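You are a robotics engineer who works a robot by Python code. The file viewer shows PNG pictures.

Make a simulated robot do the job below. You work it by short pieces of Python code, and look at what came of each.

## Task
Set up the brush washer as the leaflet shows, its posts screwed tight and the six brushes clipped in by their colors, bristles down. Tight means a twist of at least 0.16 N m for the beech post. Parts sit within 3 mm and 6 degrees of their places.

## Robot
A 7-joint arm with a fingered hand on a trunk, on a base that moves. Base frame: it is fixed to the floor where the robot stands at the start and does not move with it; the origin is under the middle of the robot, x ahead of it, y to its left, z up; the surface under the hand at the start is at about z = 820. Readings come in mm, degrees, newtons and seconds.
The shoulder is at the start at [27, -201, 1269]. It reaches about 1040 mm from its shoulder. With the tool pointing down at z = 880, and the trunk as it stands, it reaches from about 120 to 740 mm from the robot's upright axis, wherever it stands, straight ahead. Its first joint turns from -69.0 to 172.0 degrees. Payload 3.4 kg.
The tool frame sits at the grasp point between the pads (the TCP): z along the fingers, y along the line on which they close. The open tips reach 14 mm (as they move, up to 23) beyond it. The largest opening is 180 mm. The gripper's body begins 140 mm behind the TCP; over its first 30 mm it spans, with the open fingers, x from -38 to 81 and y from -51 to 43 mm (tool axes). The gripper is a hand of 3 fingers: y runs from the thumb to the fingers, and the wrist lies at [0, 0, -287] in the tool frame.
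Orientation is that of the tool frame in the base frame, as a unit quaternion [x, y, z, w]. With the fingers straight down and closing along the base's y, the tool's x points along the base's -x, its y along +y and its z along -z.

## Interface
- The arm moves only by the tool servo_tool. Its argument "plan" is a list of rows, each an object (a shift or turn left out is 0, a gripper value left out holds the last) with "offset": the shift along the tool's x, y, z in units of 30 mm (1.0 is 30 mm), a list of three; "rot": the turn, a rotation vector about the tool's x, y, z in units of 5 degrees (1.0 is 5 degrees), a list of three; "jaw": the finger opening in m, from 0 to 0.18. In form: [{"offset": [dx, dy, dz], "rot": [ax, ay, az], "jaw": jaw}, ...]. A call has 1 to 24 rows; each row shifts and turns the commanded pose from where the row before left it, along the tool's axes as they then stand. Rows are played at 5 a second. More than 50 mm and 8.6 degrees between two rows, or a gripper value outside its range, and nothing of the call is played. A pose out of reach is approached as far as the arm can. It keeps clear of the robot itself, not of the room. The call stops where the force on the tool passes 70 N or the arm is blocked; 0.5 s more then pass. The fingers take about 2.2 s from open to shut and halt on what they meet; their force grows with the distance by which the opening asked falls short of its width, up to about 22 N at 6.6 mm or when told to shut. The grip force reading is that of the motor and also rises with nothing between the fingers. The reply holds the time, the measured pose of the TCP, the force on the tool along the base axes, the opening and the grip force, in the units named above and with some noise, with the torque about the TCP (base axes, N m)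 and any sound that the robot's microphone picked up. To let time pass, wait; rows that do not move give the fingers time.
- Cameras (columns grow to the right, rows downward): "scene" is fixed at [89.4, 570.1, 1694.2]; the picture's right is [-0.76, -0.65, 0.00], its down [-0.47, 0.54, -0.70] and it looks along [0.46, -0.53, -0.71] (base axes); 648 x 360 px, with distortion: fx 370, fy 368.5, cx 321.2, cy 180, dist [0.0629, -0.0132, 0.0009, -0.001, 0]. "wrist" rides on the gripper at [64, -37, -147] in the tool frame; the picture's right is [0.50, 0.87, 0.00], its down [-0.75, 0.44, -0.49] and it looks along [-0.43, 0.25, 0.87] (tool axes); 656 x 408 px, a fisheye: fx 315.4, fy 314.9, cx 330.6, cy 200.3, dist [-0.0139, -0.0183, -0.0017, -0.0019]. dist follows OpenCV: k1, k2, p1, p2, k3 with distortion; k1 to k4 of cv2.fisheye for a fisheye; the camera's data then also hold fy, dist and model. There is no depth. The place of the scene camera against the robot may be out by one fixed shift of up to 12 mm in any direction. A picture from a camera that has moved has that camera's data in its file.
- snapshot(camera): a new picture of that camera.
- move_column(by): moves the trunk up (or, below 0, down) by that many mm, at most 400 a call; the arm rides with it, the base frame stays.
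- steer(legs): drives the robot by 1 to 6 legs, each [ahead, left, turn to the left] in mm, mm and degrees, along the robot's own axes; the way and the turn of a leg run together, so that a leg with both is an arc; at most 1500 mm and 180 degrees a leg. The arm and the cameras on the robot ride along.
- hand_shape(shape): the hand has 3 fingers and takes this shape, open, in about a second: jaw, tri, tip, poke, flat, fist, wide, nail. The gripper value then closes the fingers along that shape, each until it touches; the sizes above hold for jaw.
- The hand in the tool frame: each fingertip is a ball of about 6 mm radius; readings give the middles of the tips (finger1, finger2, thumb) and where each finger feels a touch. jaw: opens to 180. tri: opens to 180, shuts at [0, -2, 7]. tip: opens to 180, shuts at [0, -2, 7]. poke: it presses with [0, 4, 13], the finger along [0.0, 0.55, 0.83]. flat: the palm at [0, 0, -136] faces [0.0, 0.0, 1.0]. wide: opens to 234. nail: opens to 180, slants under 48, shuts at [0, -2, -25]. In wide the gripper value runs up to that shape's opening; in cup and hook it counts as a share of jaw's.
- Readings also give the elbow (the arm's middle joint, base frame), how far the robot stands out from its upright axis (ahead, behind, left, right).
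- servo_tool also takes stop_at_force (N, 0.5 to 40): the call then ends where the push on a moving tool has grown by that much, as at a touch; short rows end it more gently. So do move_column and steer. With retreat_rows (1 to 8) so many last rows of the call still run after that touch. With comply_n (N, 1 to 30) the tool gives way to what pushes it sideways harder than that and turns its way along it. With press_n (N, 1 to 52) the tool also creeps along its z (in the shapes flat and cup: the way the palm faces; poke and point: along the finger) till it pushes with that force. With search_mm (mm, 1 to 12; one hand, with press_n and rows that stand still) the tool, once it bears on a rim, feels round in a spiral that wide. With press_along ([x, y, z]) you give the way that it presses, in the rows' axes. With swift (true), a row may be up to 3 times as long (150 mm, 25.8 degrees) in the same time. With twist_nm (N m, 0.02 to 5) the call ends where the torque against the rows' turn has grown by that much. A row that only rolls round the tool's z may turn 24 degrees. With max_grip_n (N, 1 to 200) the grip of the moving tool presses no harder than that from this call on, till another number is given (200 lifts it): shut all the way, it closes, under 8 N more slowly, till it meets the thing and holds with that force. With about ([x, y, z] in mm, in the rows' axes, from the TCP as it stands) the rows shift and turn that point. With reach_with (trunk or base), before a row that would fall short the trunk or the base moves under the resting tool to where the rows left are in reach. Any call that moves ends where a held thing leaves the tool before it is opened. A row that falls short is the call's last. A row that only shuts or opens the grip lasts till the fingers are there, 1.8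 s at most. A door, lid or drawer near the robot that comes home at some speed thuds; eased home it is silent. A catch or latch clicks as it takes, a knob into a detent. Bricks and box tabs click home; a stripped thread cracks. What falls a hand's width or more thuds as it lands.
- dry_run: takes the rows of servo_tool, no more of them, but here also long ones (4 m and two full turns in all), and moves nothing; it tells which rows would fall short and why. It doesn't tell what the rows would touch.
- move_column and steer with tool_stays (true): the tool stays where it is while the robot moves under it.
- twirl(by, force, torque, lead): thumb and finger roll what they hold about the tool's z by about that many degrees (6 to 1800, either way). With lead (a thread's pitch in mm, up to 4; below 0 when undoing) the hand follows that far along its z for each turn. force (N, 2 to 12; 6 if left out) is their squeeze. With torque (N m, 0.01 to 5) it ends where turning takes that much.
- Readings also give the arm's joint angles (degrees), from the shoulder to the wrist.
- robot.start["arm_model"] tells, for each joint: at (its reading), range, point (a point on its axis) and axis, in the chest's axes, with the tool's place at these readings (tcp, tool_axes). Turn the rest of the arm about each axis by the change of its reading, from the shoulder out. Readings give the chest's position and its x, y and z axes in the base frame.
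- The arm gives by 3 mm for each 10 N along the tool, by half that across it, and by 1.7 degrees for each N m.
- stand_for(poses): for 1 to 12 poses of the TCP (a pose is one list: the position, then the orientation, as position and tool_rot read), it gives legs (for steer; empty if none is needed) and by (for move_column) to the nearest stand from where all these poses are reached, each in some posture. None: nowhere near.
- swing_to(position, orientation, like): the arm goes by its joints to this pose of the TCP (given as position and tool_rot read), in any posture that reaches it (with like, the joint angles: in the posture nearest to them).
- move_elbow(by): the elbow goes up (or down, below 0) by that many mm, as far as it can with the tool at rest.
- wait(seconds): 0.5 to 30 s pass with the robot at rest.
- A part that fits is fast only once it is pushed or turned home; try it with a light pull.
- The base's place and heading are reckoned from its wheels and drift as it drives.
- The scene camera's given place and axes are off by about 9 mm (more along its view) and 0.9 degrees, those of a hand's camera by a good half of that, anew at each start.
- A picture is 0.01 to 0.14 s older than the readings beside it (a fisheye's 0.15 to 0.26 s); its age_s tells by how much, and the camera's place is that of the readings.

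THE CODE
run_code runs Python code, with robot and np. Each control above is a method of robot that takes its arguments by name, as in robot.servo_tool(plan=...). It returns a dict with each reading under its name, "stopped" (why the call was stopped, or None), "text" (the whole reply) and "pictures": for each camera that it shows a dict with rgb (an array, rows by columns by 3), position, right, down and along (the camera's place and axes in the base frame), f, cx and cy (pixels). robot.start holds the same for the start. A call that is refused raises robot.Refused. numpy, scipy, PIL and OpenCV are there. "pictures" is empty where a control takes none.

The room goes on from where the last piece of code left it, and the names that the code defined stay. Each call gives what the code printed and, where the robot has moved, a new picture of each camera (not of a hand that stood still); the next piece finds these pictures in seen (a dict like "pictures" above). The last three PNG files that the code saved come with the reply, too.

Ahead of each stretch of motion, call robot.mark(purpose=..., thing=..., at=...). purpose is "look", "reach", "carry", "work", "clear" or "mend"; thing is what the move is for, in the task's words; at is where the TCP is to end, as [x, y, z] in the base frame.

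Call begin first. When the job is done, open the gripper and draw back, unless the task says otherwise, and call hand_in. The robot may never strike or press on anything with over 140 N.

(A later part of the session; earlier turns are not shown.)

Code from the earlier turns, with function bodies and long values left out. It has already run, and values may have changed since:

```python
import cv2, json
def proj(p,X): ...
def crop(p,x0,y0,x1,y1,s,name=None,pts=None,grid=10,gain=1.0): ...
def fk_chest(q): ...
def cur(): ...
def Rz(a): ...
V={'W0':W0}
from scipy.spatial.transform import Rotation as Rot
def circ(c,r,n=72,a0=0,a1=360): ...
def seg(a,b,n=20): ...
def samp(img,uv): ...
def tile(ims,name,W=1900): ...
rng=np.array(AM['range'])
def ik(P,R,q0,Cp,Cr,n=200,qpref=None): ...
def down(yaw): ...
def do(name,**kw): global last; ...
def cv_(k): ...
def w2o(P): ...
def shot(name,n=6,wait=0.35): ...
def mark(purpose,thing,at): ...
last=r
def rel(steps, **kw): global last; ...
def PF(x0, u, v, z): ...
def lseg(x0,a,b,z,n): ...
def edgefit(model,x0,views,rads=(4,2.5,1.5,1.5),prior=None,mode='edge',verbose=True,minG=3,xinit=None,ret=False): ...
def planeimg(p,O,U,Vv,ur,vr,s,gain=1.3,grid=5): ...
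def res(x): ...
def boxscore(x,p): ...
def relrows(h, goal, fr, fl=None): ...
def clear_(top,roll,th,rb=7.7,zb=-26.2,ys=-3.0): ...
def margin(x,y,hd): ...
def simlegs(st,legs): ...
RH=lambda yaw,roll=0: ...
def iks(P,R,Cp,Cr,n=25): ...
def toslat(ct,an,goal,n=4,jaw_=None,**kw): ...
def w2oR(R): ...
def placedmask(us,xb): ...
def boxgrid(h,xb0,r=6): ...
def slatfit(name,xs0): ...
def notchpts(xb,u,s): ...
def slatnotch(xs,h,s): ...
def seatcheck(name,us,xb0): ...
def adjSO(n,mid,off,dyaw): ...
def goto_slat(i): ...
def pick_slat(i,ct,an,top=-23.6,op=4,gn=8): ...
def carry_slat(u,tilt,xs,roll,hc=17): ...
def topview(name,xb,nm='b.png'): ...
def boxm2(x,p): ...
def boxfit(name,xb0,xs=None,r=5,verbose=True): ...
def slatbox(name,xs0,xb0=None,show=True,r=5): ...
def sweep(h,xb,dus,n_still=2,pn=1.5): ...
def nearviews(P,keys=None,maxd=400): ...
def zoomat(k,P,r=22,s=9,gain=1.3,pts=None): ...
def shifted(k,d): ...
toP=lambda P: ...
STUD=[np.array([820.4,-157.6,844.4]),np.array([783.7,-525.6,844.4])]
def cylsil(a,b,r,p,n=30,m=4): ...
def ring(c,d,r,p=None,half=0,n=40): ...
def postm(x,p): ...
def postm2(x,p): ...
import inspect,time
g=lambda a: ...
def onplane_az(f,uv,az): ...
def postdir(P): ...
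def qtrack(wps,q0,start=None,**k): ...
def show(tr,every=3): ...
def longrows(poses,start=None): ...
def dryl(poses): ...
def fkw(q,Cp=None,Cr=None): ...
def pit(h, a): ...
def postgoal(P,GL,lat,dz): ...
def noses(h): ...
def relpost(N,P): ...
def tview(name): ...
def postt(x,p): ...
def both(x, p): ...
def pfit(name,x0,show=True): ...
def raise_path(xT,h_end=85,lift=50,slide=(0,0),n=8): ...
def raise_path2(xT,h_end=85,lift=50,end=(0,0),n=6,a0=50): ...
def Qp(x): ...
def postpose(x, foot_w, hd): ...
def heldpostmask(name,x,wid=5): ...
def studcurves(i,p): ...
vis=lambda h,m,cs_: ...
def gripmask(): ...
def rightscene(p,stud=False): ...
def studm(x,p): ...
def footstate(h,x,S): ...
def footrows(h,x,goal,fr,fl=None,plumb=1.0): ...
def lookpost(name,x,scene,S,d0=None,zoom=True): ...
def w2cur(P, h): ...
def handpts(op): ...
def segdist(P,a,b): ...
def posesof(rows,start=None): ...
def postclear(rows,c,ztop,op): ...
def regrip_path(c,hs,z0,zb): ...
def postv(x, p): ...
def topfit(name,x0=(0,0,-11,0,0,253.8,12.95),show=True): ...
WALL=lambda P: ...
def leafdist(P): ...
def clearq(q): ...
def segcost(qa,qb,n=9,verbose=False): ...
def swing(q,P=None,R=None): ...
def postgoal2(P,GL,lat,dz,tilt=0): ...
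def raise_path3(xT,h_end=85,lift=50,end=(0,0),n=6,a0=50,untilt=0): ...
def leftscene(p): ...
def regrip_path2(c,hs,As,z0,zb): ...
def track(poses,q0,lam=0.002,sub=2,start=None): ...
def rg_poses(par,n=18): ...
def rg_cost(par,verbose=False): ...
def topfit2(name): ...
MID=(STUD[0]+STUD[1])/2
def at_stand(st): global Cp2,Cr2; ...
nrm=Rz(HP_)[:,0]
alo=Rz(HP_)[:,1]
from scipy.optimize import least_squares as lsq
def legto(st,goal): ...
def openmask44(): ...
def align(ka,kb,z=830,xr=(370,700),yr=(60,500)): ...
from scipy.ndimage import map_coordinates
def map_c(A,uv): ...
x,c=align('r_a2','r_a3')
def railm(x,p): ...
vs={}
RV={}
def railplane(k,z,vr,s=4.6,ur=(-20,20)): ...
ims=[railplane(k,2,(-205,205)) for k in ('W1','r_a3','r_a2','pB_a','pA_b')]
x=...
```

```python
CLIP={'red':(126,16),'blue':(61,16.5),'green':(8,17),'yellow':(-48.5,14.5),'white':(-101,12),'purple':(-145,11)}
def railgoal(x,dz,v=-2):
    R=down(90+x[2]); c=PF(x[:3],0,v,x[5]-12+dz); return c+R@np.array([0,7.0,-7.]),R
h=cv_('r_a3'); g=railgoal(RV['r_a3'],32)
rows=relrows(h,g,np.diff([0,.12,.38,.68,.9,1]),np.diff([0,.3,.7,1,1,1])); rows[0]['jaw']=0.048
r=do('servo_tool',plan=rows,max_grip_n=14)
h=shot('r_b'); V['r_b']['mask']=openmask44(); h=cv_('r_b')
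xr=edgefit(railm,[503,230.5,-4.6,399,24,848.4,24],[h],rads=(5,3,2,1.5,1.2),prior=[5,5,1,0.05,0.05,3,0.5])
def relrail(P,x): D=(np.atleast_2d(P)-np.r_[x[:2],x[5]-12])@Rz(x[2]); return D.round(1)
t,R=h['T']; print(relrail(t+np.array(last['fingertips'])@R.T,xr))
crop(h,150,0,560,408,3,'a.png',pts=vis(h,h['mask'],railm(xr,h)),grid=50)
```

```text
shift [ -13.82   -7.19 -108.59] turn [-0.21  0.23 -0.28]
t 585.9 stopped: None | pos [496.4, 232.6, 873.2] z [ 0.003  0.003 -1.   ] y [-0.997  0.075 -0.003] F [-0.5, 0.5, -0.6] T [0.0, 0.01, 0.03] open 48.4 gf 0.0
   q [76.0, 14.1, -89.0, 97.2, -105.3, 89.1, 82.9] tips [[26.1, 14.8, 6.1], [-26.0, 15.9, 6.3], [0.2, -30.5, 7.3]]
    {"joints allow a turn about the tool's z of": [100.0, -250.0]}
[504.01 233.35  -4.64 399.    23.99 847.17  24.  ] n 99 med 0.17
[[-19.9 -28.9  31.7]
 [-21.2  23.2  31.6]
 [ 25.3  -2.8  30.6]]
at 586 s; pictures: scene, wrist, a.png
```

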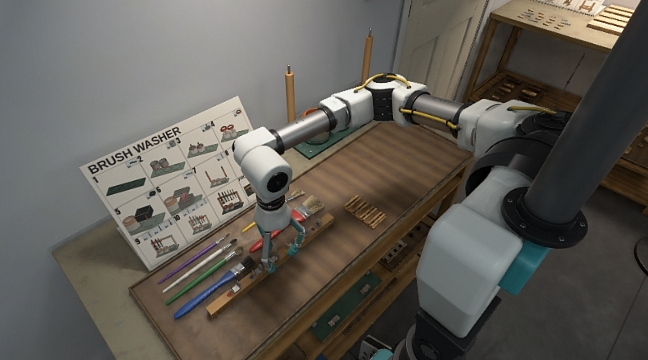

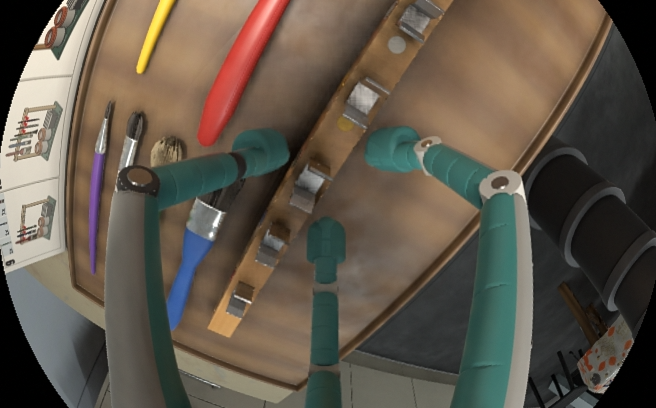

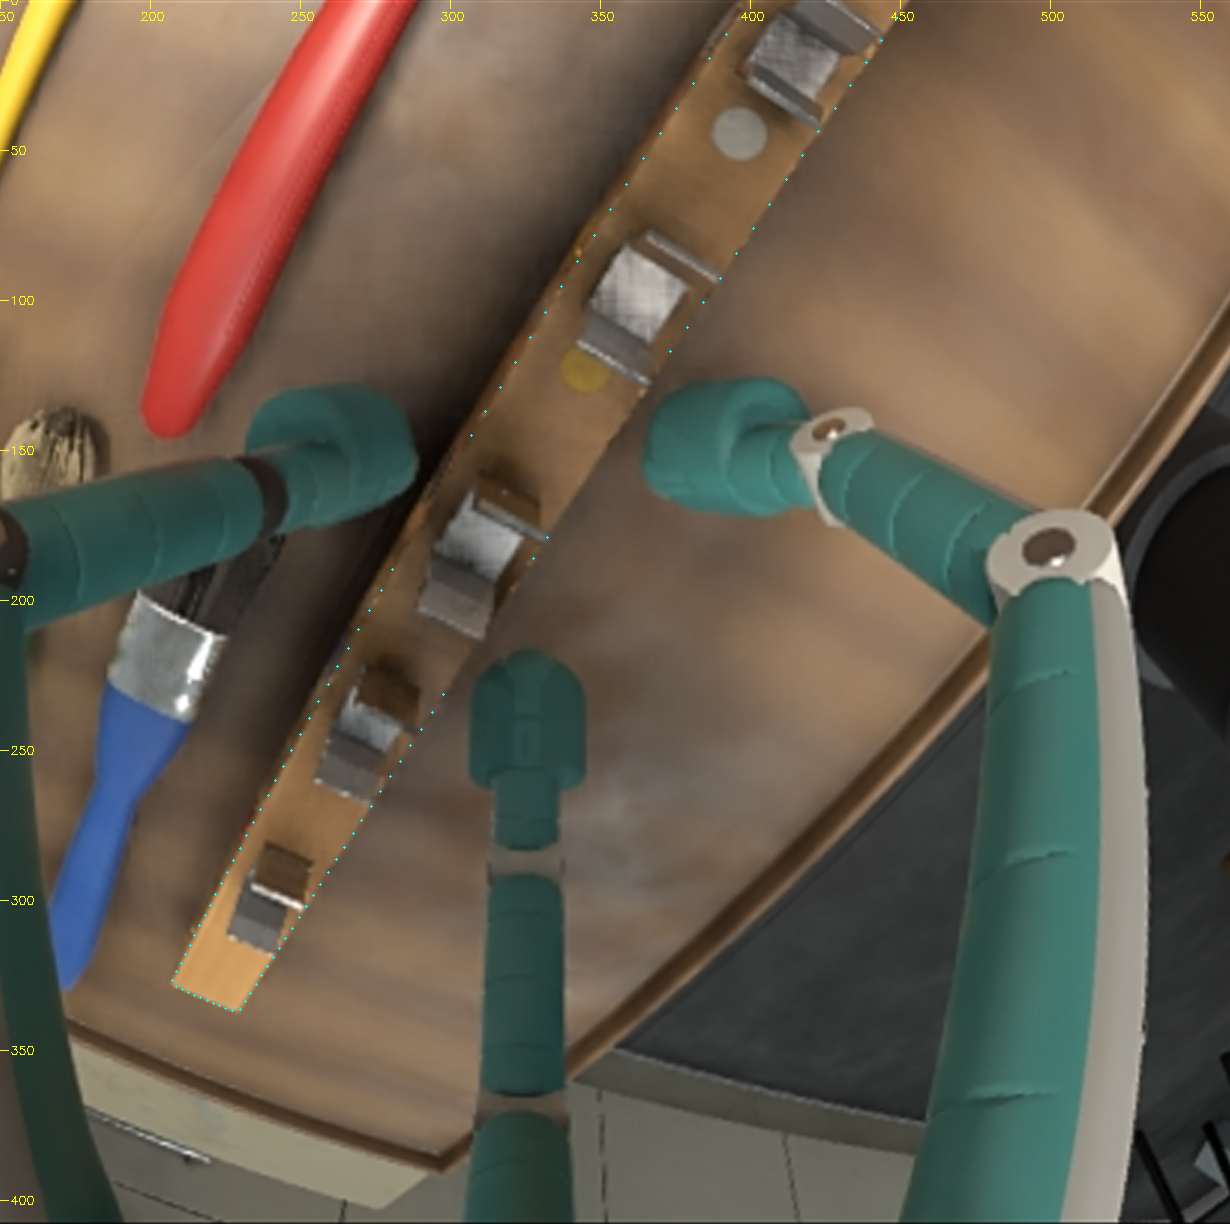

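```python
r=rel([(-0.6,0.8,-8),(-0.2,0.2,-13),(0,0,-8),(0,0,-3),(0,0,0),(0,0,0,34),(0,0,0,25),(0,0,0)],max_grip_n=14)
def railT(x,p,full=True):  # rail in the tool frame: centre(3), rotvec deg(3); rail axes: u (to become up), v (toward red), w (clip side)
    Q=Rot.from_rotvec(np.radians(x[3:6])).as_matrix()@RQ0; c=np.array(x[:3]); T=lambda P:c+np.asarray(P,float)@Q.T
    cam=Q.T@(p['position']-c); out=[T(seg((s*12,-196,12),(s*12,196,12),90)) for s in (1,-1)]+[T(seg((-10,s*199.5,12),(10,s*199.5,12),10)) for s in (1,-1)]
    if abs(cam[0])>28: out.append(T(seg((np.sign(cam[0])*12,-196,-12),(np.sign(cam[0])*12,196,-12),70)))
    if full:
        for v in DOTS: out.append(T(circ((0,v,12.2),4.8,20,120,240+180)[:0].reshape(0,3)) if False else T(circ((0,v,12.2),4.8,20)))
    return out
RQ0=np.array([[0,-1,0],[-1,0,0],[0,0,-1.]]).T   # columns: u,v,w in the tool frame
DOTS=[-30.5,-83.5]
h=shot('r_g'); V['r_g']['mask']=gripmask(); f=tview('r_g')
xR=edgefit(railT,[-2,-5.5,7,0,0,0],[f],rads=(5,3,2,1.5,1.2),prior=[5,5,5,1,3,3])
crop(f,150,0,560,408,3,'a.png',pts=vis(f,f['mask'],railT(xR,f)),grid=50)
```

```text
t 588.9 stopped: None | pos [494.6, 232.8, 842.5] z [ 0.003  0.003 -1.   ] y [-0.997  0.075 -0.003] F [-0.4, 0.3, 0.4] T [-0.02, -0.01, 0.01] open 28.8 gf 13.0
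   q [73.7, 13.9, -90.7, 96.0, -107.7, 86.9, 82.5] tips [[4.3, 9.2, 3.8], [-5.6, 8.8, 2.1], [0.2, -22.3, 5.5]]
    {'mean force': [-0.1, 0.14, 0.05], 'touch': [[3.8, 6.4, 4.5], [-5.8, 6.3, 4.4], [-0.8, -18.9, 6.3]], "joints allow a turn about the tool's z of": [100.0, -250.0]}
Traceback (most recent call last):
  File "code226", line 12, in <module>
    xR=edgefit(railT,[-2,-5.5,7,0,0,0],[f],rads=(5,3,2,1.5,1.2),prior=[5,5,5,1,3,3])
  File "code60", line 37, in edgefit
    s=_ls(f,x,x_scale=np.minimum(np.array(prior,float),1) if prior is not None else 1.0); x=s.x
  File "code60", line 35, in f
    r=res(x); r=np.sign(r)*c*np.sqrt(np.log1p((r/c)**2))
  File "code60", line 32, in res
    out.append((((proj(views[vi],cv)-q)*nn).sum(1))[ok])
                  ~~~~~~~~~~~~~~~~~~^~
ValueError: operands could not be broadcast together with shapes (20,2) (70,2)
at 589 s; pictures: scene, wrist
```

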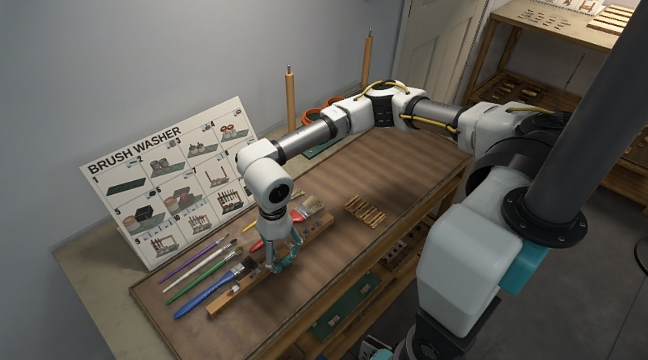

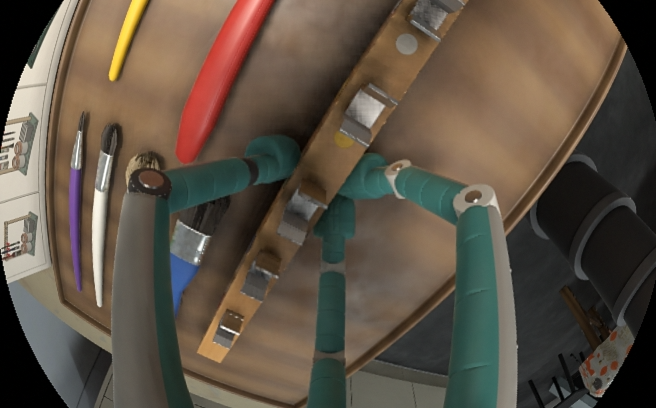

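```python
def railQ(x): return Rot.from_rotvec(np.radians(x[3:6])).as_matrix()@RQ0
def railT(x,p,side=1):
    Q=railQ(x); c=np.array(x[:3]); T=lambda P:c+np.asarray(P,float)@Q.T
    out=[T(seg((s*12,-120,12),(s*12,196,12),90)) for s in (1,-1)]+[T(seg((-10,199.5,12),(10,199.5,12),12))]
    if side: out.append(T(seg((12,-120,-12),(12,196,-12),70)))
    out+=[T(circ((0,-83.5,12.2),4.8,24))]
    for nm in ('yellow',):
        v,w=CLIP[nm]; out+=[T(seg((s*7,v-5,14),(s*7,v+5,14),8)) for s in (1,-1)]
    return out
f=tview('r_g')
xR=edgefit(railT,[-2,-6,7,0,0,0],[f],rads=(5,3,2,1.5,1.2),prior=[5,5,5,2,3,3])
crop(f,150,0,560,408,3,'a.png',pts=vis(f,f['mask'],railT(xR,f)),grid=50)
# carry planning
qn=np.array(last['joint angles']); Cp2=np.array(last['chest position']); Cr2=np.array(last['chest axes']).T
OBST=[(np.r_[w2o(STUD[i])[:2],830],np.r_[w2o(STUD[i])[:2],1113],13) for i in (0,1)]
RLEV=np.stack([[0,0,1.],alo,-nrm],1)   # rail axes in the world when on the posts
def railpose(x,c_w,Rw=RLEV):
    R=Rw@railQ(x).T; return w2o(np.array(c_w)-R@x[:3]),w2oR(R)
Pg,Rg_=railpose(xR,np.r_[MID[:2],1112+12+14]); print(Pg,Rg_.round(2))
p0,R0=cur()
def Rmix(Ra,Rb,s): return Ra@Rot.from_rotvec(Rot.from_matrix(Ra.T@Rb).as_rotvec()*s).as_matrix()
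for nm,Wc in [('A',[(p0+[0,0,60],R0),(np.array([520,60,1010.]),R0),(np.array([590,-200,1110.]),Rmix(R0,Rg_,0.3)),(Pg+[-70,10,20],Rmix(R0,Rg_,0.9)),(Pg,Rg_)]),
              ('B',[(p0+[0,0,60],R0),(np.array([540,60,1030.]),Rmix(R0,Rg_,0.2)),(np.array([620,-200,1130.]),Rmix(R0,Rg_,0.7)),(Pg+[-70,10,20],Rg_),(Pg,Rg_)]),
              ('C',[(p0+[0,0,60],R0),(np.array([510,0,1000.]),R0),(np.array([560,-290,1080.]),Rmix(R0,Rg_,0.1)),(Pg+[-90,0,20],Rmix(R0,Rg_,0.7)),(Pg,Rg_)])]:
    t_=qtrack(Wc,qn,vmax=44,wmax=7); print(nm); show(t_,4); dryl(Wc)
```

```text
[-1.42 -6.87  6.18 -1.58  0.06  0.36] n 237 med 0.19
[ 795.4333808  -339.66088944 1130.97448932] [[-0.1   0.03  1.  ]
 [-1.   -0.01 -0.1 ]
 [ 0.01 -1.    0.03]]
A
0 [495. 233. 864.] [  75.   15.  -89.   97. -106.   88.   82.] err 0.000 elbow [ 454. -122. 1170.]
4 [511. 123. 971.] [ 83.  31. -83. 106. -96.  95.  75.] err 0.000 elbow [ 425. -223. 1230.]
8 [ 543.  -25. 1043.] [ 88.  52. -77. 113. -95.  96.  60.] err 0.000 elbow [ 332. -333. 1270.]
12 [ 584. -177. 1101.] [  90.   74.  -72.  114. -100.   86.   39.] err 0.000 elbow [ 202. -399. 1283.]
16 [ 647. -254. 1127.] [  85.   87.  -73.  117. -114.   57.   37.] err 0.000 elbow [ 118. -414. 1280.]
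20 [ 713. -318. 1147.] [  79.   89.  -78.  115. -155.   28.   67.] err 0.000 elbow [ 101. -414. 1275.]
23 [ 795. -340. 1131.] [  18.   61.   -8.   98. -163.   16.   45.] err 0.000 elbow [ 154. -369. 1104.]
would fall short: row 4 (row 4: joint 5 at its end (1 is at the shoulder); short by 6.0 mm and 2.0 degrees; another posture of the arm reaches the last pose; with reach_with the robot looks for a place from which the rows are in reach)
B
0 [495. 233. 864.] [  75.   15.  -89.   97. -106.   88.   82.] err 0.000 elbow [ 454. -122. 1171.]
4 [522. 128. 980.] [  86.   30.  -84.  114. -104.   93.   82.] err 0.000 elbow [ 427. -222. 1246.]
8 [ 564.  -16. 1059.] [  92.   56.  -80.  130. -114.   89.   73.] err 0.000 elbow [ 314. -346. 1284.]
12 [ 611. -170. 1119.] [  89.   86.  -79.  136. -134.   61.   62.] err 0.000 elbow [ 125. -413. 1279.]
16 [ 705. -304. 1147.] [ 148.   97. -146.  119. -164.   26.   70.] err 0.079 elbow [  71. -412. 1237.]
17 [ 736. -328. 1147.] [ 148.   96. -146.  113. -164.   18.   70.] err 0.170 elbow [  76. -413. 1245.]
19 [ 795. -340. 1131.] [  18.   61.   -8.   98. -163.   16.   45.] err 0.000 elbow [ 154. -369. 1105.]
would fall short: row 4, 5 (row 4: joint 5 at its end (1 is at the shoulder); short by 79.0 mm and 13.0 degrees; another posture of the arm reaches the last pose; with reach_with the robot looks for a place from which the rows are in reach)
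C
0 [495. 233. 864.] [  75.   15.  -89.   97. -106.   88.   82.] err 0.000 elbow [ 454. -122. 1171.]
4 [503. 107. 955.] [ 82.  33. -84. 109. -97.  93.  74.] err 0.000 elbow [ 414. -239. 1224.]
8 [ 520.  -55. 1015.] [ 86.  56. -79. 111. -92.  96.  54.] err 0.000 elbow [ 310. -348. 1260.]
12 [ 548. -221. 1061.] [ 89.  73. -76. 102. -92.  95.  29.] err 0.000 elbow [ 211. -396. 1277.]
16 [ 603. -305. 1101.] [ 88.  82. -73. 100. -96.  80.  18.] err 0.000 elbow [ 151. -410. 1281.]
20 [ 677. -330. 1137.] [  84.   88.  -75.  105. -107.   47.   23.] err 0.000 elbow [ 107. -414. 1279.]
24 [ 761. -340. 1139.] [  60.   83.  -61.  106. -163.   24.   71.] err 0.000 elbow [ 138. -411. 1251.]
26 [ 795. -340. 1131.] [  18.   61.   -8.   98. -163.   16.   44.] err 0.000 elbow [ 153. -369. 1104.]
would fall short: row 5 (row 5: joint 5 at its end (1 is at the shoulder); short by 33.0 mm and 10.0 degrees; another posture of the arm reaches the last pose; with reach_with the robot looks for a place from which the rows are in reach)
at 589 s; pictures: scene, wrist, a.png
```

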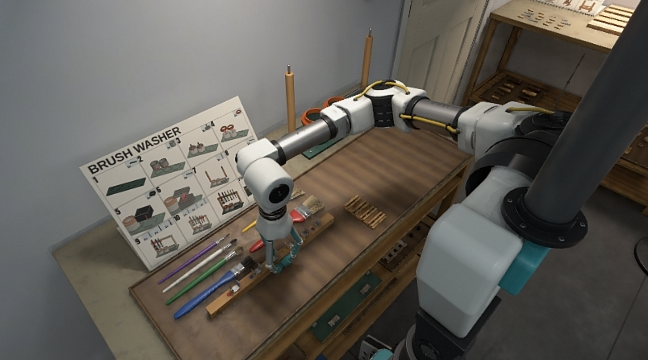

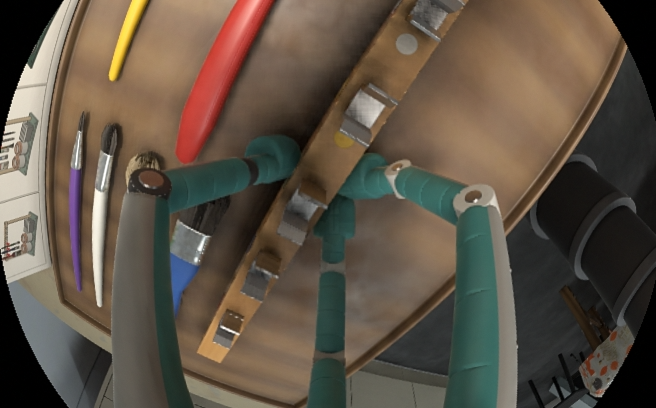

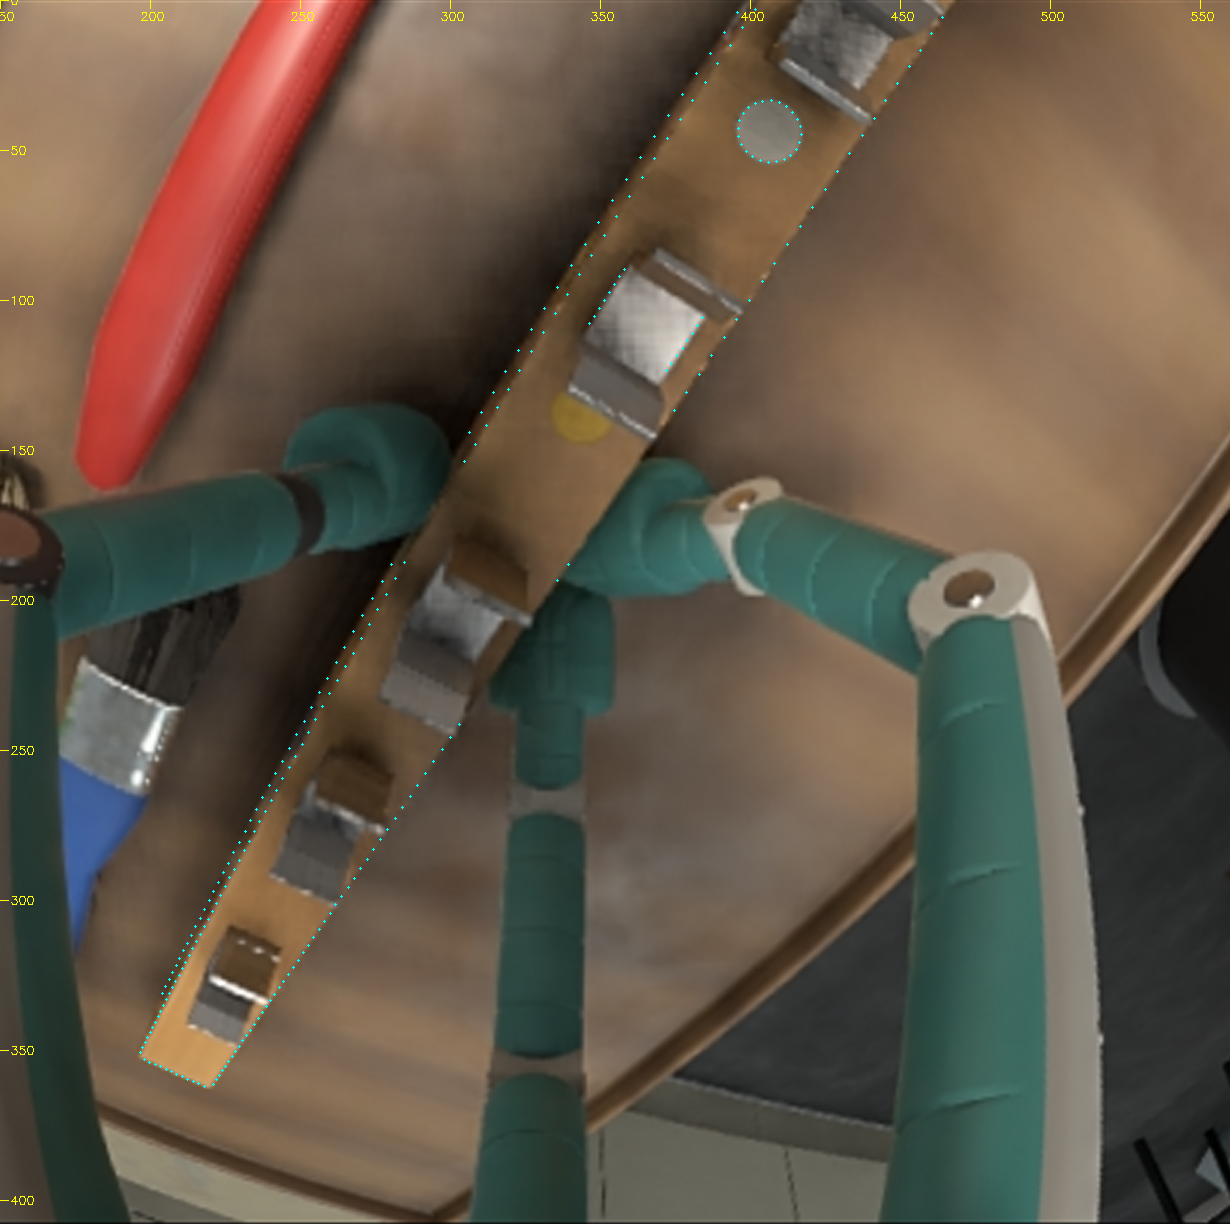

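```python
def nullfam(P,R,q0,n=14,step=6):
    q,e,el=ik(P,R,q0,Cp2,Cr2); fam=[q]
    for sg in (1,-1):
        qq=q.copy(); prev=None
        for i in range(n):
            p,Rt,pts,axs=fk_chest(qq); J=np.vstack([np.cross(axs,p-pts).T/300,axs.T]); nv=np.linalg.svd(J)[2][-1]
            nv=nv*(sg*np.sign(nv[0]) if prev is None else np.sign(nv@prev)); prev=nv
            qq,e,el=ik(P,R,qq+nv*step/np.abs(nv[:3]).max(),Cp2,Cr2)
            if e>3e-3 or np.minimum(qq-rng[:,0],rng[:,1]-qq).min()<2: break
            fam=fam+[qq] if sg>0 else [qq]+fam
    return fam
def envclear(P,r,low=True):
    c=[(-WALL(P)-r).min(),(leafdist(P)-r).min()]
    top=np.where((P[:,0]>690)&(P[:,1]<-150)&(P[:,1]>-560),925,np.where(P[:,0]>320,ZLOW,0)); c.append((P[:,2]-r-top).min())
    c+=[(segdist(P,a,b)-rr-r).min() for a,b,rr in OBST]
    return np.array(c)
ZLOW=845
def swingcheck(qa,qb,held=None,n=13,verbose=True,op=30):
    H=handpts(op)[::2]; H=H if held is None else np.vstack([H,held]); pa,pb=fkw(qa)[0],fkw(qb)[0]; out=[]
    for s in np.linspace(0,1,n):
        p,R,pts=fkw(qa+(qb-qa)*s); P=np.vstack([p+H[:,:3]@R.T,seg(p-160*R[:,2],p-287*R[:,2],4),seg(pts[5],pts[3],5),seg(pts[3],pts[1],5)]); r=np.r_[H[:,3],[55]*9,[65]*5]
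        c=envclear(P,r); dv=segdist(p[None],pa,pb)[0]; sink=min(pa[2],pb[2])-p[2]; out.append((c.min(),dv,sink,p))
        if verbose: print('   ',p.round(0),'z',R[:,2].round(2),'x',R[:,0].round(2),'clear',c.round(0),'dev %.0f sink %.0f'%(dv,sink))
    return min(o[0] for o in out[1:-1]),max(o[1] for o in out),max(o[2] for o in out),sum(np.linalg.norm(a[3]-b[3]) for a,b in zip(out,out[1:]))
xR[3]=0
held=np.c_[seg((-200,-7,7),(200,-7,7),15),[17]*15]
Pp,Rp=railpose(xR,np.r_[MID[:2],1150]-25*nrm)
for zl in (70,130):
  qa,_,_=ik(p0+[0,-10,zl],R0,qn,Cp2,Cr2)
  for q in nullfam(Pp,Rp,[13,42,6,91,-125,17,-12])[::2]: print(zl,q.round(0),fkw(q)[2][3].round(0),np.round(swingcheck(qa,q,held,verbose=False)))
```

```text
70 [  12.   64.   -2.  102. -159.   19.   43.] [ 131. -378. 1116.] [-85. 173.   0. 813.]
70 [  10.   53.    7.   99. -139.   20.   12.] [ 138. -343. 1056.] [-25. 188.   0. 846.]
70 [  11.   42.   14.   98. -128.   25.  -10.] [ 154. -298. 1005.] [-23. 215.   0. 896.]
70 [  15.   30.   22.   97. -125.   33.  -26.] [ 184. -238.  963.] [-15. 260.   0. 966.]
70 [  19.   18.   31.   97. -126.   43.  -39.] [ 223. -172.  941.] [  -4.  310.    0. 1046.]
70 [  26.    6.   41.   98. -129.   53.  -51.] [ 272. -105.  941.] [ -14.  367.    0. 1137.]
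70 [  35.   -5.   53.   98. -135.   63.  -63.] [326. -42. 966.] [ -13.  426.    0. 1241.]
70 [  45.  -12.   65.   99. -141.   70.  -74.] [ 371.    3. 1007.] [  -1.  478.    0. 1339.]
70 [  55.  -17.   77.  100. -147.   77.  -84.] [ 408.   31. 1057.] [  22.  524.    0. 1436.]
70 [  65.  -20.   89.  101. -154.   81.  -94.] [ 436.   45. 1110.] [  54.  567.    0. 1536.]
130 [  12.   64.   -2.  102. -159.   19.   43.] [ 131. -378. 1116.] [-59. 178.   1. 803.]
130 [  10.   53.    7.   99. -139.   20.   12.] [ 138. -343. 1056.] [-23. 190.   0. 833.]
130 [  11.   42.   14.   98. -128.   25.  -10.] [ 154. -298. 1005.] [-20. 213.   0. 879.]
130 [  15.   30.   22.   97. -125.   33.  -26.] [ 184. -238.  963.] [-14. 252.   0. 945.]
130 [  19.   18.   31.   97. -126.   43.  -39.] [ 223. -172.  941.] [  -3.  298.    0. 1021.]
130 [  26.    6.   41.   98. -129.   53.  -51.] [ 272. -105.  941.] [ -11.  351.    0. 1109.]
130 [  35.   -5.   53.   98. -135.   63.  -63.] [326. -42. 966.] [  -9.  410.    0. 1210.]
130 [  45.  -12.   65.   99. -141.   70.  -74.] [ 371.    3. 1007.] [   5.  462.    0. 1306.]
130 [  55.  -17.   77.  100. -147.   77.  -84.] [ 408.   31. 1057.] [  29.  509.    0. 1401.]
130 [  65.  -20.   89.  101. -154.   81.  -94.] [ 436.   45. 1110.] [  62.  551.    0. 1499.]
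at 589 s; pictures: none, as the robot has not moved
```

```python
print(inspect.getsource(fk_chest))
AM=robot.start['arm_model']; print(type(AM), str(AM)[:600])
try:
    import numba; print('numba',numba.__version__)
except Exception as e: print(e)
t0=time.time(); [fk_chest(qn) for i in range(1000)]; print(time.time()-t0)
```

```text
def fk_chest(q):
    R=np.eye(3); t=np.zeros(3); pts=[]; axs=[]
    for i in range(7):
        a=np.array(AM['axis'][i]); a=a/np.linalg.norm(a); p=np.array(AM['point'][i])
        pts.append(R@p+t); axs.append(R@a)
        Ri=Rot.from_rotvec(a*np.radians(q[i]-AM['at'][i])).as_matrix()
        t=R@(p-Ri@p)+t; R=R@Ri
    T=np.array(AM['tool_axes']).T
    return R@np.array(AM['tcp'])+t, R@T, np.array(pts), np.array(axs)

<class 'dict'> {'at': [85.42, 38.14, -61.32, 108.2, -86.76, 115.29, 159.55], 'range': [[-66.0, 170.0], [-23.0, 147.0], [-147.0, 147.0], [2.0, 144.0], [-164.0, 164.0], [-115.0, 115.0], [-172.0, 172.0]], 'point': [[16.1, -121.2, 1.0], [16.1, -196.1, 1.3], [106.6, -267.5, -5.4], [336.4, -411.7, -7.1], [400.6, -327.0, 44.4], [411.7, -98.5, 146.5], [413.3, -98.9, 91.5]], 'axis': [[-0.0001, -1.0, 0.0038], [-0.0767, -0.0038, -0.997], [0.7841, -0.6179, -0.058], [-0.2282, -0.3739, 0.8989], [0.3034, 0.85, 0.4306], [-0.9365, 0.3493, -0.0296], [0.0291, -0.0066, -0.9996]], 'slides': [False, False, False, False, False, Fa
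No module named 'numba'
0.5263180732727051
at 589 s; pictures: none, as the robot has not moved
```

```python
_A=np.array(AM['axis']); _A=_A/np.linalg.norm(_A,axis=1)[:,None]; _P=np.array(AM['point']); _AT=np.array(AM['at']); _T=np.array(AM['tool_axes']).T; _TCP=np.array(AM['tcp'])
def skew(a): return np.array([[0,-a[2],a[1]],[a[2],0,-a[0]],[-a[1],a[0],0]])
_K=np.array([skew(a) for a in _A]); _K2=_K@_K
def bfk(Q):   # batch FK in the base frame
    B=len(Q); R=np.broadcast_to(Cr2,(B,3,3)); t=np.broadcast_to(Cp2,(B,3)); pts=np.empty((B,7,3)); axs=np.empty((B,7,3)); th=np.radians(Q-_AT); s,c=np.sin(th),1-np.cos(th)
    for i in range(7):
        pts[:,i]=R@_P[i]+t; axs[:,i]=R@_A[i]; R=R@(np.eye(3)+s[:,i,None,None]*_K[i]+c[:,i,None,None]*_K2[i]); t=pts[:,i]-R@_P[i]
    return R@_TCP+t,R@_T,pts,axs
def btrack(Pp,Rr,Q0,lam=0.002,it=3):   # Pp (B,N,3), Rr (B,N,3,3)
    Q=Q0.copy(); out=[Q]; errs=[]; els=[]; lam=np.broadcast_to(lam,(len(Q),))[:,None,None]*np.eye(6)
    for k in range(Pp.shape[1]):
        for i in range(it+1):
            p,R,pts,axs=bfk(Q); M=Rr[:,k]@R.transpose(0,2,1); e=np.c_[(Pp[:,k]-p)/300,0.5*(M[:,2,1]-M[:,1,2]),0.5*(M[:,0,2]-M[:,2,0]),0.5*(M[:,1,0]-M[:,0,1])]
            if i==it: break
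            J=np.concatenate([np.cross(axs,p[:,None]-pts)/300,axs],2).transpose(0,2,1)
            dq=np.degrees((J.transpose(0,2,1)@np.linalg.solve(J@J.transpose(0,2,1)+lam,e[...,None]))[...,0]); dq*=np.minimum(1,15/(np.abs(dq).max(1,keepdims=True)+1e-9)); Q=np.clip(Q+dq,rng[:,0],rng[:,1])
        out.append(Q); errs.append(np.linalg.norm(e,axis=1)); els.append(pts[:,[3,5]])
    return np.stack(out,1),np.stack(errs,1),np.stack(els,1)
def benv(P,r):  # clearance of spheres P (...,3)
    sh=P.shape[:-1]; P=P.reshape(-1,3); top=np.where((P[:,0]>690)&(P[:,1]<-150)&(P[:,1]>-560),925,np.where(P[:,0]>320,ZLOW,0))
    d=np.minimum(np.minimum(-WALL(P),leafdist(P)),P[:,2]-top)
    for a,b,rr in OBST: d=np.minimum(d,segdist(P,a,b)-rr)
    return d.reshape(sh)-r
from scipy.special import comb
def bez(n,N,ease=True):
    s=np.linspace(0,1,N+1)[1:]
    if ease:
        v=np.array([min(1,(min(i,N-1-i)+1)/2.5) for i in range(N)]); s=np.cumsum(v)/v.sum()
    return np.stack([comb(n,k)*s**k*(1-s)**(n-k) for k in range(n+1)],1)
def optpath(start,goal,q0,ctrl,N,H,d_in=None,d_out=None,final=None,secs=25,skip=(2,2),need=30,seed=0,Rctrl=None,pop=160,lim=(47,8.2),quiet=False):
    # Bezier path: positions and rotation vectors (base frame, from the start's orientation); 4 free control points
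    (pa,Ra),(pb,Rb)=start,goal; rv=np.degrees(Rot.from_matrix(Rb@Ra.T).as_rotvec()); W=bez(7,N); rs_=np.random.RandomState(seed)
    mu=np.r_[np.array(ctrl,float).ravel(),(np.outer([.1,.35,.65,.9],rv) if Rctrl is None else np.array(Rctrl)).ravel()]; sg=np.r_[[45.]*12,[14.]*12]
    def poses(X):
        B=len(X); C=np.concatenate([np.broadcast_to([pa,pa+d_in],(B,2,3)),X[:,:12].reshape(B,4,3),np.broadcast_to([pb+d_out,pb],(B,2,3))],1)
        D=np.concatenate([np.zeros((B,2,3)),X[:,12:].reshape(B,4,3),np.broadcast_to([rv,rv],(B,2,3))],1)
        return W@C,(Rot.from_rotvec(np.radians(W@D).reshape(-1,3)).as_matrix()@Ra).reshape(B,N,3,3)
    fam=nullfam(pa,Ra,q0,n=1,step=4); variants=[(np.array(fam[0]),0.008),(np.array(fam[-1]),0.0008)]
    def cost(X,verbose=False):
        P,R=poses(X); B=len(X); dP=np.linalg.norm(np.diff(np.concatenate([np.broadcast_to(pa,(B,1,3)),P],1),axis=1),axis=2)
        R_=np.concatenate([np.broadcast_to(Ra,(B,1,3,3)),R],1); an=np.degrees(np.arccos(np.clip(((R_[:,1:]*R_[:,:-1]).sum((2,3))-1)/2,-1,1)))
        J=0.25*dP.sum(1)+0.5*an.sum(1)+(np.maximum(0,dP-lim[0])**2).sum(1)*3+(np.maximum(0,an-lim[1])**2).sum(1)*60
        S=P[:,:,None]+np.einsum('bnij,kj->bnki',R,H[:,:3]); c=benv(S,H[:,3]).min(2); nd=np.full(N,float(need)); nd[:skip[0]]=-99; nd[N-skip[1]:]=-99
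        J+=(np.maximum(0,nd-c)**2).sum(1)*0.5
        Q,er,el=btrack(np.concatenate([P]*2),np.concatenate([R]*2),np.concatenate([np.tile(v[0],(B,1)) for v in variants]),np.repeat([v[1] for v in variants],B))
        D=np.diff(Q,axis=1); mg=np.minimum(Q-rng[:,0],rng[:,1]-Q); ca=benv(np.stack([el[:,:,0],el[:,:,1],el.mean(2)],2),62).min(2)
        K=(D**2).sum((1,2))/25+np.abs(D).max((1,2))*3+3e3*np.maximum(0,er.max(1)-0.008)+(np.maximum(0,14-mg)**2).sum((1,2))*0.3+(np.maximum(0,25-ca)**2).sum(1)*0.5
        if final is not None: K=K+final(Q[:,-1])
        if verbose: print('len %.0f turn %.0f maxrow %.0f mm %.1f deg; clear'%(dP.sum(),an.sum(),dP.max(),an.max()),c[0].round(0),'arm',ca.min().round(0),'\n  end',Q[:,-1].round(0).tolist(),'maxstep',np.abs(D).max().round(0),'margin',mg.min().round(0),'err',er.max().round(3),'elbow',el[0,-1,0].round(0))
        return J+K[:B]/2+K[B:]/2
    t0=time.time(); best=(1e18,mu); Cv=np.diag(sg**2); g=0
    while time.time()-t0<secs:
        X=rs_.multivariate_normal(mu,Cv,pop); X[0]=best[1]; X[1]=mu; J=cost(X); o=np.argsort(J)[:pop//6]; w=np.log(len(o)+.5)-np.log(np.arange(1,len(o)+1)); w/=w.sum()
        if J[o[0]]<best[0]: best=(J[o[0]],X[o[0]].copy())
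        D=X[o]-mu; Cv=0.7*Cv+0.3*(D.T*w)@D+np.diag((sg*0.01)**2); mu=w@X[o]; g+=1
    if not quiet: print('gens',g,'cost %.0f'%best[0]); cost(best[1][None],True)
    P,R=poses(best[1][None]); return list(zip(P[0],R[0])),best[0]
Hh=np.vstack([handpts(30)[::4],[[0,0,-200,55]],held])
Pg,Rg_=railpose(xR,np.r_[MID[:2],1112+12+12])
fin=lambda Q:np.maximum(0,28-np.abs(Q[:,5]))**2*0.5+np.maximum(0,np.abs(Q[:,4])-135)**2*0.3
PR,c_=optpath((p0,R0),(Pg,Rg_),qn,[[500,150,980],[540,-50,1050],[600,-250,1120],[700,-330,1170]],24,Hh,np.array([0,0,90.]),np.array([-25,0,45.]),fin,secs=40)
for p,R in PR[::2]: print(p.round(0),R[:,2].round(2),R[:,0].round(2))
```

```text
gens 82 cost 383
len 827 turn 109 maxrow 47 mm 7.3 deg; clear [-16.   5.  30.  53.  73.  89. 100. 107.  32.  36.  44.  57.  78.  91.
  94.  84.  68.  70.  77.  74.  57.  28.   3.  -4.] arm 222.0 
  end [[56.0, 76.0, -75.0, 92.0, -56.0, -26.0, -40.0], [66.0, 76.0, -87.0, 92.0, -57.0, -28.0, -37.0]] maxstep 9.0 margin 24.0 err 0.005 elbow [ 172. -401. 1210.]
[496. 231. 854.] [ 0.01  0.   -1.  ] [-0.07 -1.   -0.  ]
[530. 193. 903.] [ 0.09  0.02 -1.  ] [-0.01 -1.   -0.03]
[573. 128. 954.] [ 0.22  0.09 -0.97] [ 0.1  -0.99 -0.07]
[606.  62. 991.] [ 0.32  0.18 -0.93] [ 0.2  -0.97 -0.12]
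[ 631.   -2. 1011.] [ 0.41  0.27 -0.87] [ 0.25 -0.95 -0.17]
[ 654.  -66. 1029.] [ 0.51  0.33 -0.79] [ 0.29 -0.94 -0.21]
[ 674. -130. 1060.] [ 0.64  0.36 -0.68] [ 0.3  -0.93 -0.2 ]
[ 691. -193. 1113.] [ 0.78  0.33 -0.53] [ 0.3  -0.94 -0.15]
[ 706. -249. 1173.] [ 0.91  0.26 -0.33] [ 0.25 -0.96 -0.07]
[ 725. -294. 1209.] [ 0.98  0.15 -0.14] [ 0.15 -0.99 -0.01]
[ 758. -326. 1189.] [ 1.    0.   -0.02] [ 0.   -1.    0.01]
[ 791. -339. 1137.] [ 1.   -0.09  0.  ] [-0.09 -1.    0.01]
at 589 s; pictures: none, as the robot has not moved
```

```python
PR,c_=optpath((p0,R0),(Pg,Rg_),qn,[[490,200,1000],[580,-30,1020],[660,-190,1100],[680,-330,1230]],24,Hh,np.array([0,0,130.]),np.array([-25,0,40.]),fin,secs=45,need=50,skip=(3,3),lim=(48,8.2))
for p,R in PR[::2]: print(p.round(0),R[:,2].round(2),R[:,0].round(2))
rows=longrows(PR); print(robot.dry_run(plan=rows)['text'][:150])
```

```text
gens 87 cost 371
len 761 turn 118 maxrow 46 mm 7.5 deg; clear [-12.  11.  32.  50.  66.  83.  99. 102.  50.  67.  84.  82.  79.  78.
  80.  84.  92.  97.  94.  79.  49.  15.  -0.  -4.] arm 222.0 
  end [[56.0, 76.0, -76.0, 92.0, -56.0, -26.0, -40.0], [64.0, 76.0, -86.0, 92.0, -57.0, -27.0, -38.0]] maxstep 9.0 margin 24.0 err 0.006 elbow [ 172. -401. 1211.]
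[497. 231. 858.] [ 0.01  0.   -1.  ] [-0.07 -1.   -0.  ]
[532. 192. 906.] [ 0.09  0.03 -1.  ] [ 0.03 -1.   -0.03]
[577. 124. 946.] [ 0.22  0.1  -0.97] [ 0.18 -0.98 -0.06]
[610.  49. 982.] [ 0.34  0.18 -0.92] [ 0.26 -0.96 -0.09]
[ 637.  -24. 1018.] [ 0.46  0.25 -0.85] [ 0.3  -0.95 -0.12]
[ 663.  -87. 1053.] [ 0.57  0.3  -0.76] [ 0.32 -0.94 -0.13]
[ 685. -136. 1086.] [ 0.68  0.33 -0.65] [ 0.36 -0.93 -0.1 ]
[ 696. -169. 1117.] [ 0.78  0.35 -0.52] [ 0.41 -0.91 -0.  ]
[ 700. -195. 1142.] [ 0.87  0.33 -0.36] [ 0.39 -0.91  0.11]
[ 712. -232. 1157.] [ 0.95  0.24 -0.2 ] [ 0.28 -0.95  0.17]
[ 748. -290. 1153.] [ 1.    0.06 -0.06] [ 0.07 -0.99  0.11]
[ 790. -337. 1134.] [ 1.   -0.09 -0.  ] [-0.09 -1.    0.01]
every row is in reach
fingertips at the last pose, as now bent (base frame): [[796.0, -345.0, 1121.0], [796.0, -333.0, 1121.0], [798.0, -339.0, 1152.0
at 589 s; pictures: scene, wrist
```

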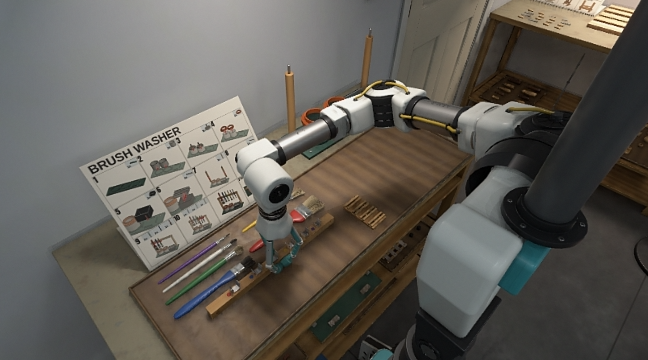

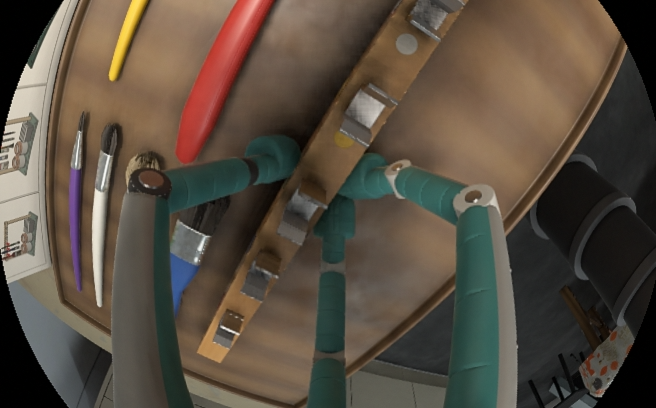

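```python
mark('carry','rail',railpose(xR,np.r_[MID[:2],1096.5])[0])
r=rel([(0,0,4),(0,-1,12),(1,-3,16),(1,-4,13)])
h=shot('r_l',wait=0.5); V['r_l']['mask']=gripmask(); f=tview('r_l')
xR=edgefit(railT,xR,[f],rads=(8,5,3,2,1.5,1.2),prior=[3,3,3,1,4,4])
crop(f,150,0,560,408,2.4,'a.png',pts=vis(f,f['mask'],railT(xR,f)),grid=50)
p0,R0=cur(); qn=np.array(last['joint angles']); Cp2=np.array(last['chest position']); Cr2=np.array(last['chest axes']).T
xR[3]=0; Pg,Rg_=railpose(xR,np.r_[MID[:2],1112+12+22])
PR,c_=optpath((p0,R0),(Pg,Rg_),qn,[[560,100,990],[620,-60,1040],[680,-190,1130],[700,-300,1220]],23,Hh,np.array([10,-30,60.]),np.array([-25,10,45.]),fin,secs=40,need=50,skip=(1,3),lim=(46,8.0))
for p,R in PR[::2]: print(p.round(0),R[:,2].round(2),R[:,0].round(2))
rows=longrows(PR); print(robot.dry_run(plan=rows)['text'][:30])
```

```text
t 590.3 stopped: None | pos [494.5, 226.1, 885.2] z [ 0.002  0.004 -1.   ] y [-0.997  0.075 -0.001] F [-0.8, 0.5, -2.2] T [0.01, 0.02, -0.03] open 27.1 gf 9.9
   q [76.9, 15.1, -88.0, 98.7, -104.2, 90.2, 83.2] tips [[4.3, 9.2, 3.8], [-5.9, 9.3, 4.2], [-0.3, -22.6, 7.2]]
    {'touch': [[5.3, 4.7, 3.7], [-5.7, 5.5, 3.8], [0.2, -18.9, 7.1]], "joints allow a turn about the tool's z of": [100.0, -250.0]}
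[-1.26 -8.49  6.78 -1.91  0.18  0.31] n 237 med 0.21
gens 89 cost 373
len 743 turn 115 maxrow 46 mm 6.4 deg; clear [ 25.  49.  80. 105. 123. 132. 127. 105.  63.  70.  84.  89.  92.  95.
  99. 105.  99.  88.  72.  50.  25.   9.   3.] arm 231.0 
  end [[56.0, 76.0, -74.0, 93.0, -55.0, -25.0, -42.0], [65.0, 77.0, -85.0, 92.0, -55.0, -27.0, -39.0]] maxstep 9.0 margin 20.0 err 0.005 elbow [ 170. -402. 1212.]
[497. 221. 894.] [ 0.01  0.   -1.  ] [-0.07 -1.   -0.  ]
[526. 175. 949.] [ 0.09  0.   -1.  ] [ 0.03 -1.   -0.  ]
[565. 112. 998.] [ 0.23  0.08 -0.97] [ 0.17 -0.98 -0.04]
[ 598.   50. 1023.] [ 0.36  0.21 -0.91] [ 0.28 -0.95 -0.1 ]
[ 626.  -14. 1038.] [ 0.47  0.31 -0.82] [ 0.34 -0.93 -0.15]
[ 650.  -79. 1058.] [ 0.59  0.37 -0.72] [ 0.38 -0.91 -0.16]
[ 670. -138. 1091.] [ 0.71  0.37 -0.6 ] [ 0.39 -0.91 -0.11]
[ 685. -186. 1132.] [ 0.83  0.35 -0.44] [ 0.38 -0.93 -0.02]
[ 702. -227. 1165.] [ 0.92  0.28 -0.27] [ 0.3  -0.95  0.06]
[ 732. -272. 1175.] [ 0.98  0.14 -0.11] [ 0.15 -0.99  0.08]
[ 775. -322. 1156.] [ 1.   -0.04 -0.01] [-0.04 -1.    0.03]
[ 795. -339. 1138.] [ 1.   -0.09 -0.  ] [-0.09 -1.    0.01]
every row is in reach
fingerti
at 590 s; pictures: scene, wrist, a.png
```

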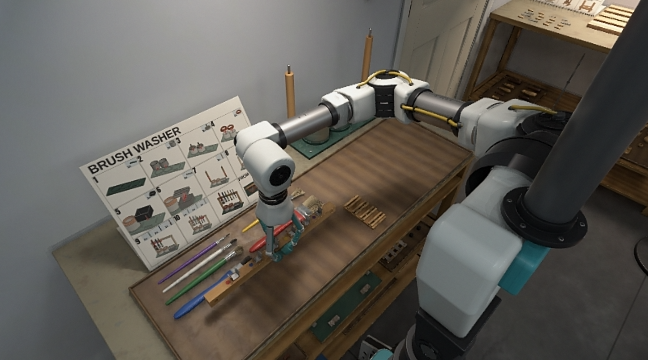

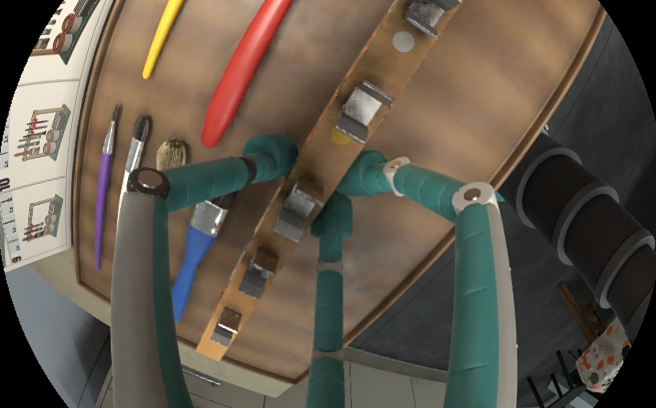

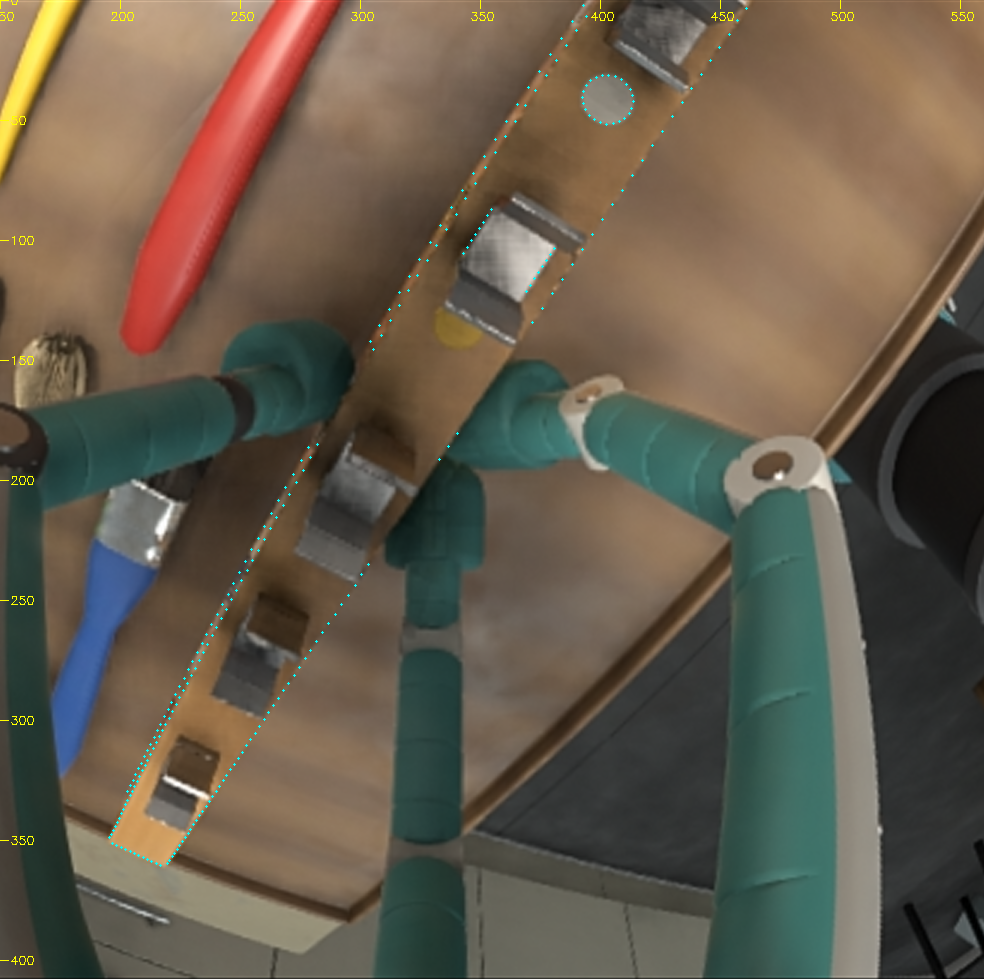

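```python
rows[0]['jaw']=0.021
r=do('servo_tool',plan=rows,max_grip_n=14)
h=shot('r_h',8,wait=0.6); V['r_h']['mask']=gripmask(); f=tview('r_h')
xR=edgefit(railT,xR,[f],rads=(8,5,3,2,1.5,1.2),prior=[3,3,3,2,4,4])
def pinm(i,p,dz=0):
    c=np.r_[STUD[i][:2],1084.7+dz]; return cylsil(c-[0,0,100],c,12.95,p,24,2)+cylsil(c+[0,0,2],c+[0,0,25],4,p,10,1)+[ring(c,[0,0,1],12.95,p,0,30),ring(c+[0,0,27],[0,0,1],3,p,0,10)]
h=cv_('r_h')
crop(h,120,130,400,408,5,'a.png',pts=np.vstack([vis(f,f['mask'],railT(xR,f)),proj(h,np.vstack(pinm(0,h)))]),grid=20)
```

```text
t 597.1 stopped: None | pos [792.2, -339.8, 1144.2] z [ 0.995 -0.096 -0.005] y [-0.007 -0.012 -1.   ] F [0.2, 0.3, -3.1] T [0.01, 0.03, 0.01] open 26.9 gf 14.2
   q [21.1, 65.9, -12.0, 101.3, -163.9, 21.0, 50.0] tips [[3.7, 9.0, 3.6], [-5.9, 9.3, 4.2], [0.2, -21.1, 6.8]]
    {'touch': [[2.7, 5.9, 5.0], [-3.9, 5.7, 4.9], [-0.2, -19.2, 6.9]], "joints allow a turn about the tool's z of": [280.0, -220.0]}
[-2.48 -5.57  9.77 -6.81 -1.84  1.12] n 263 med 0.21
at 597 s; pictures: scene, wrist, a.png
```

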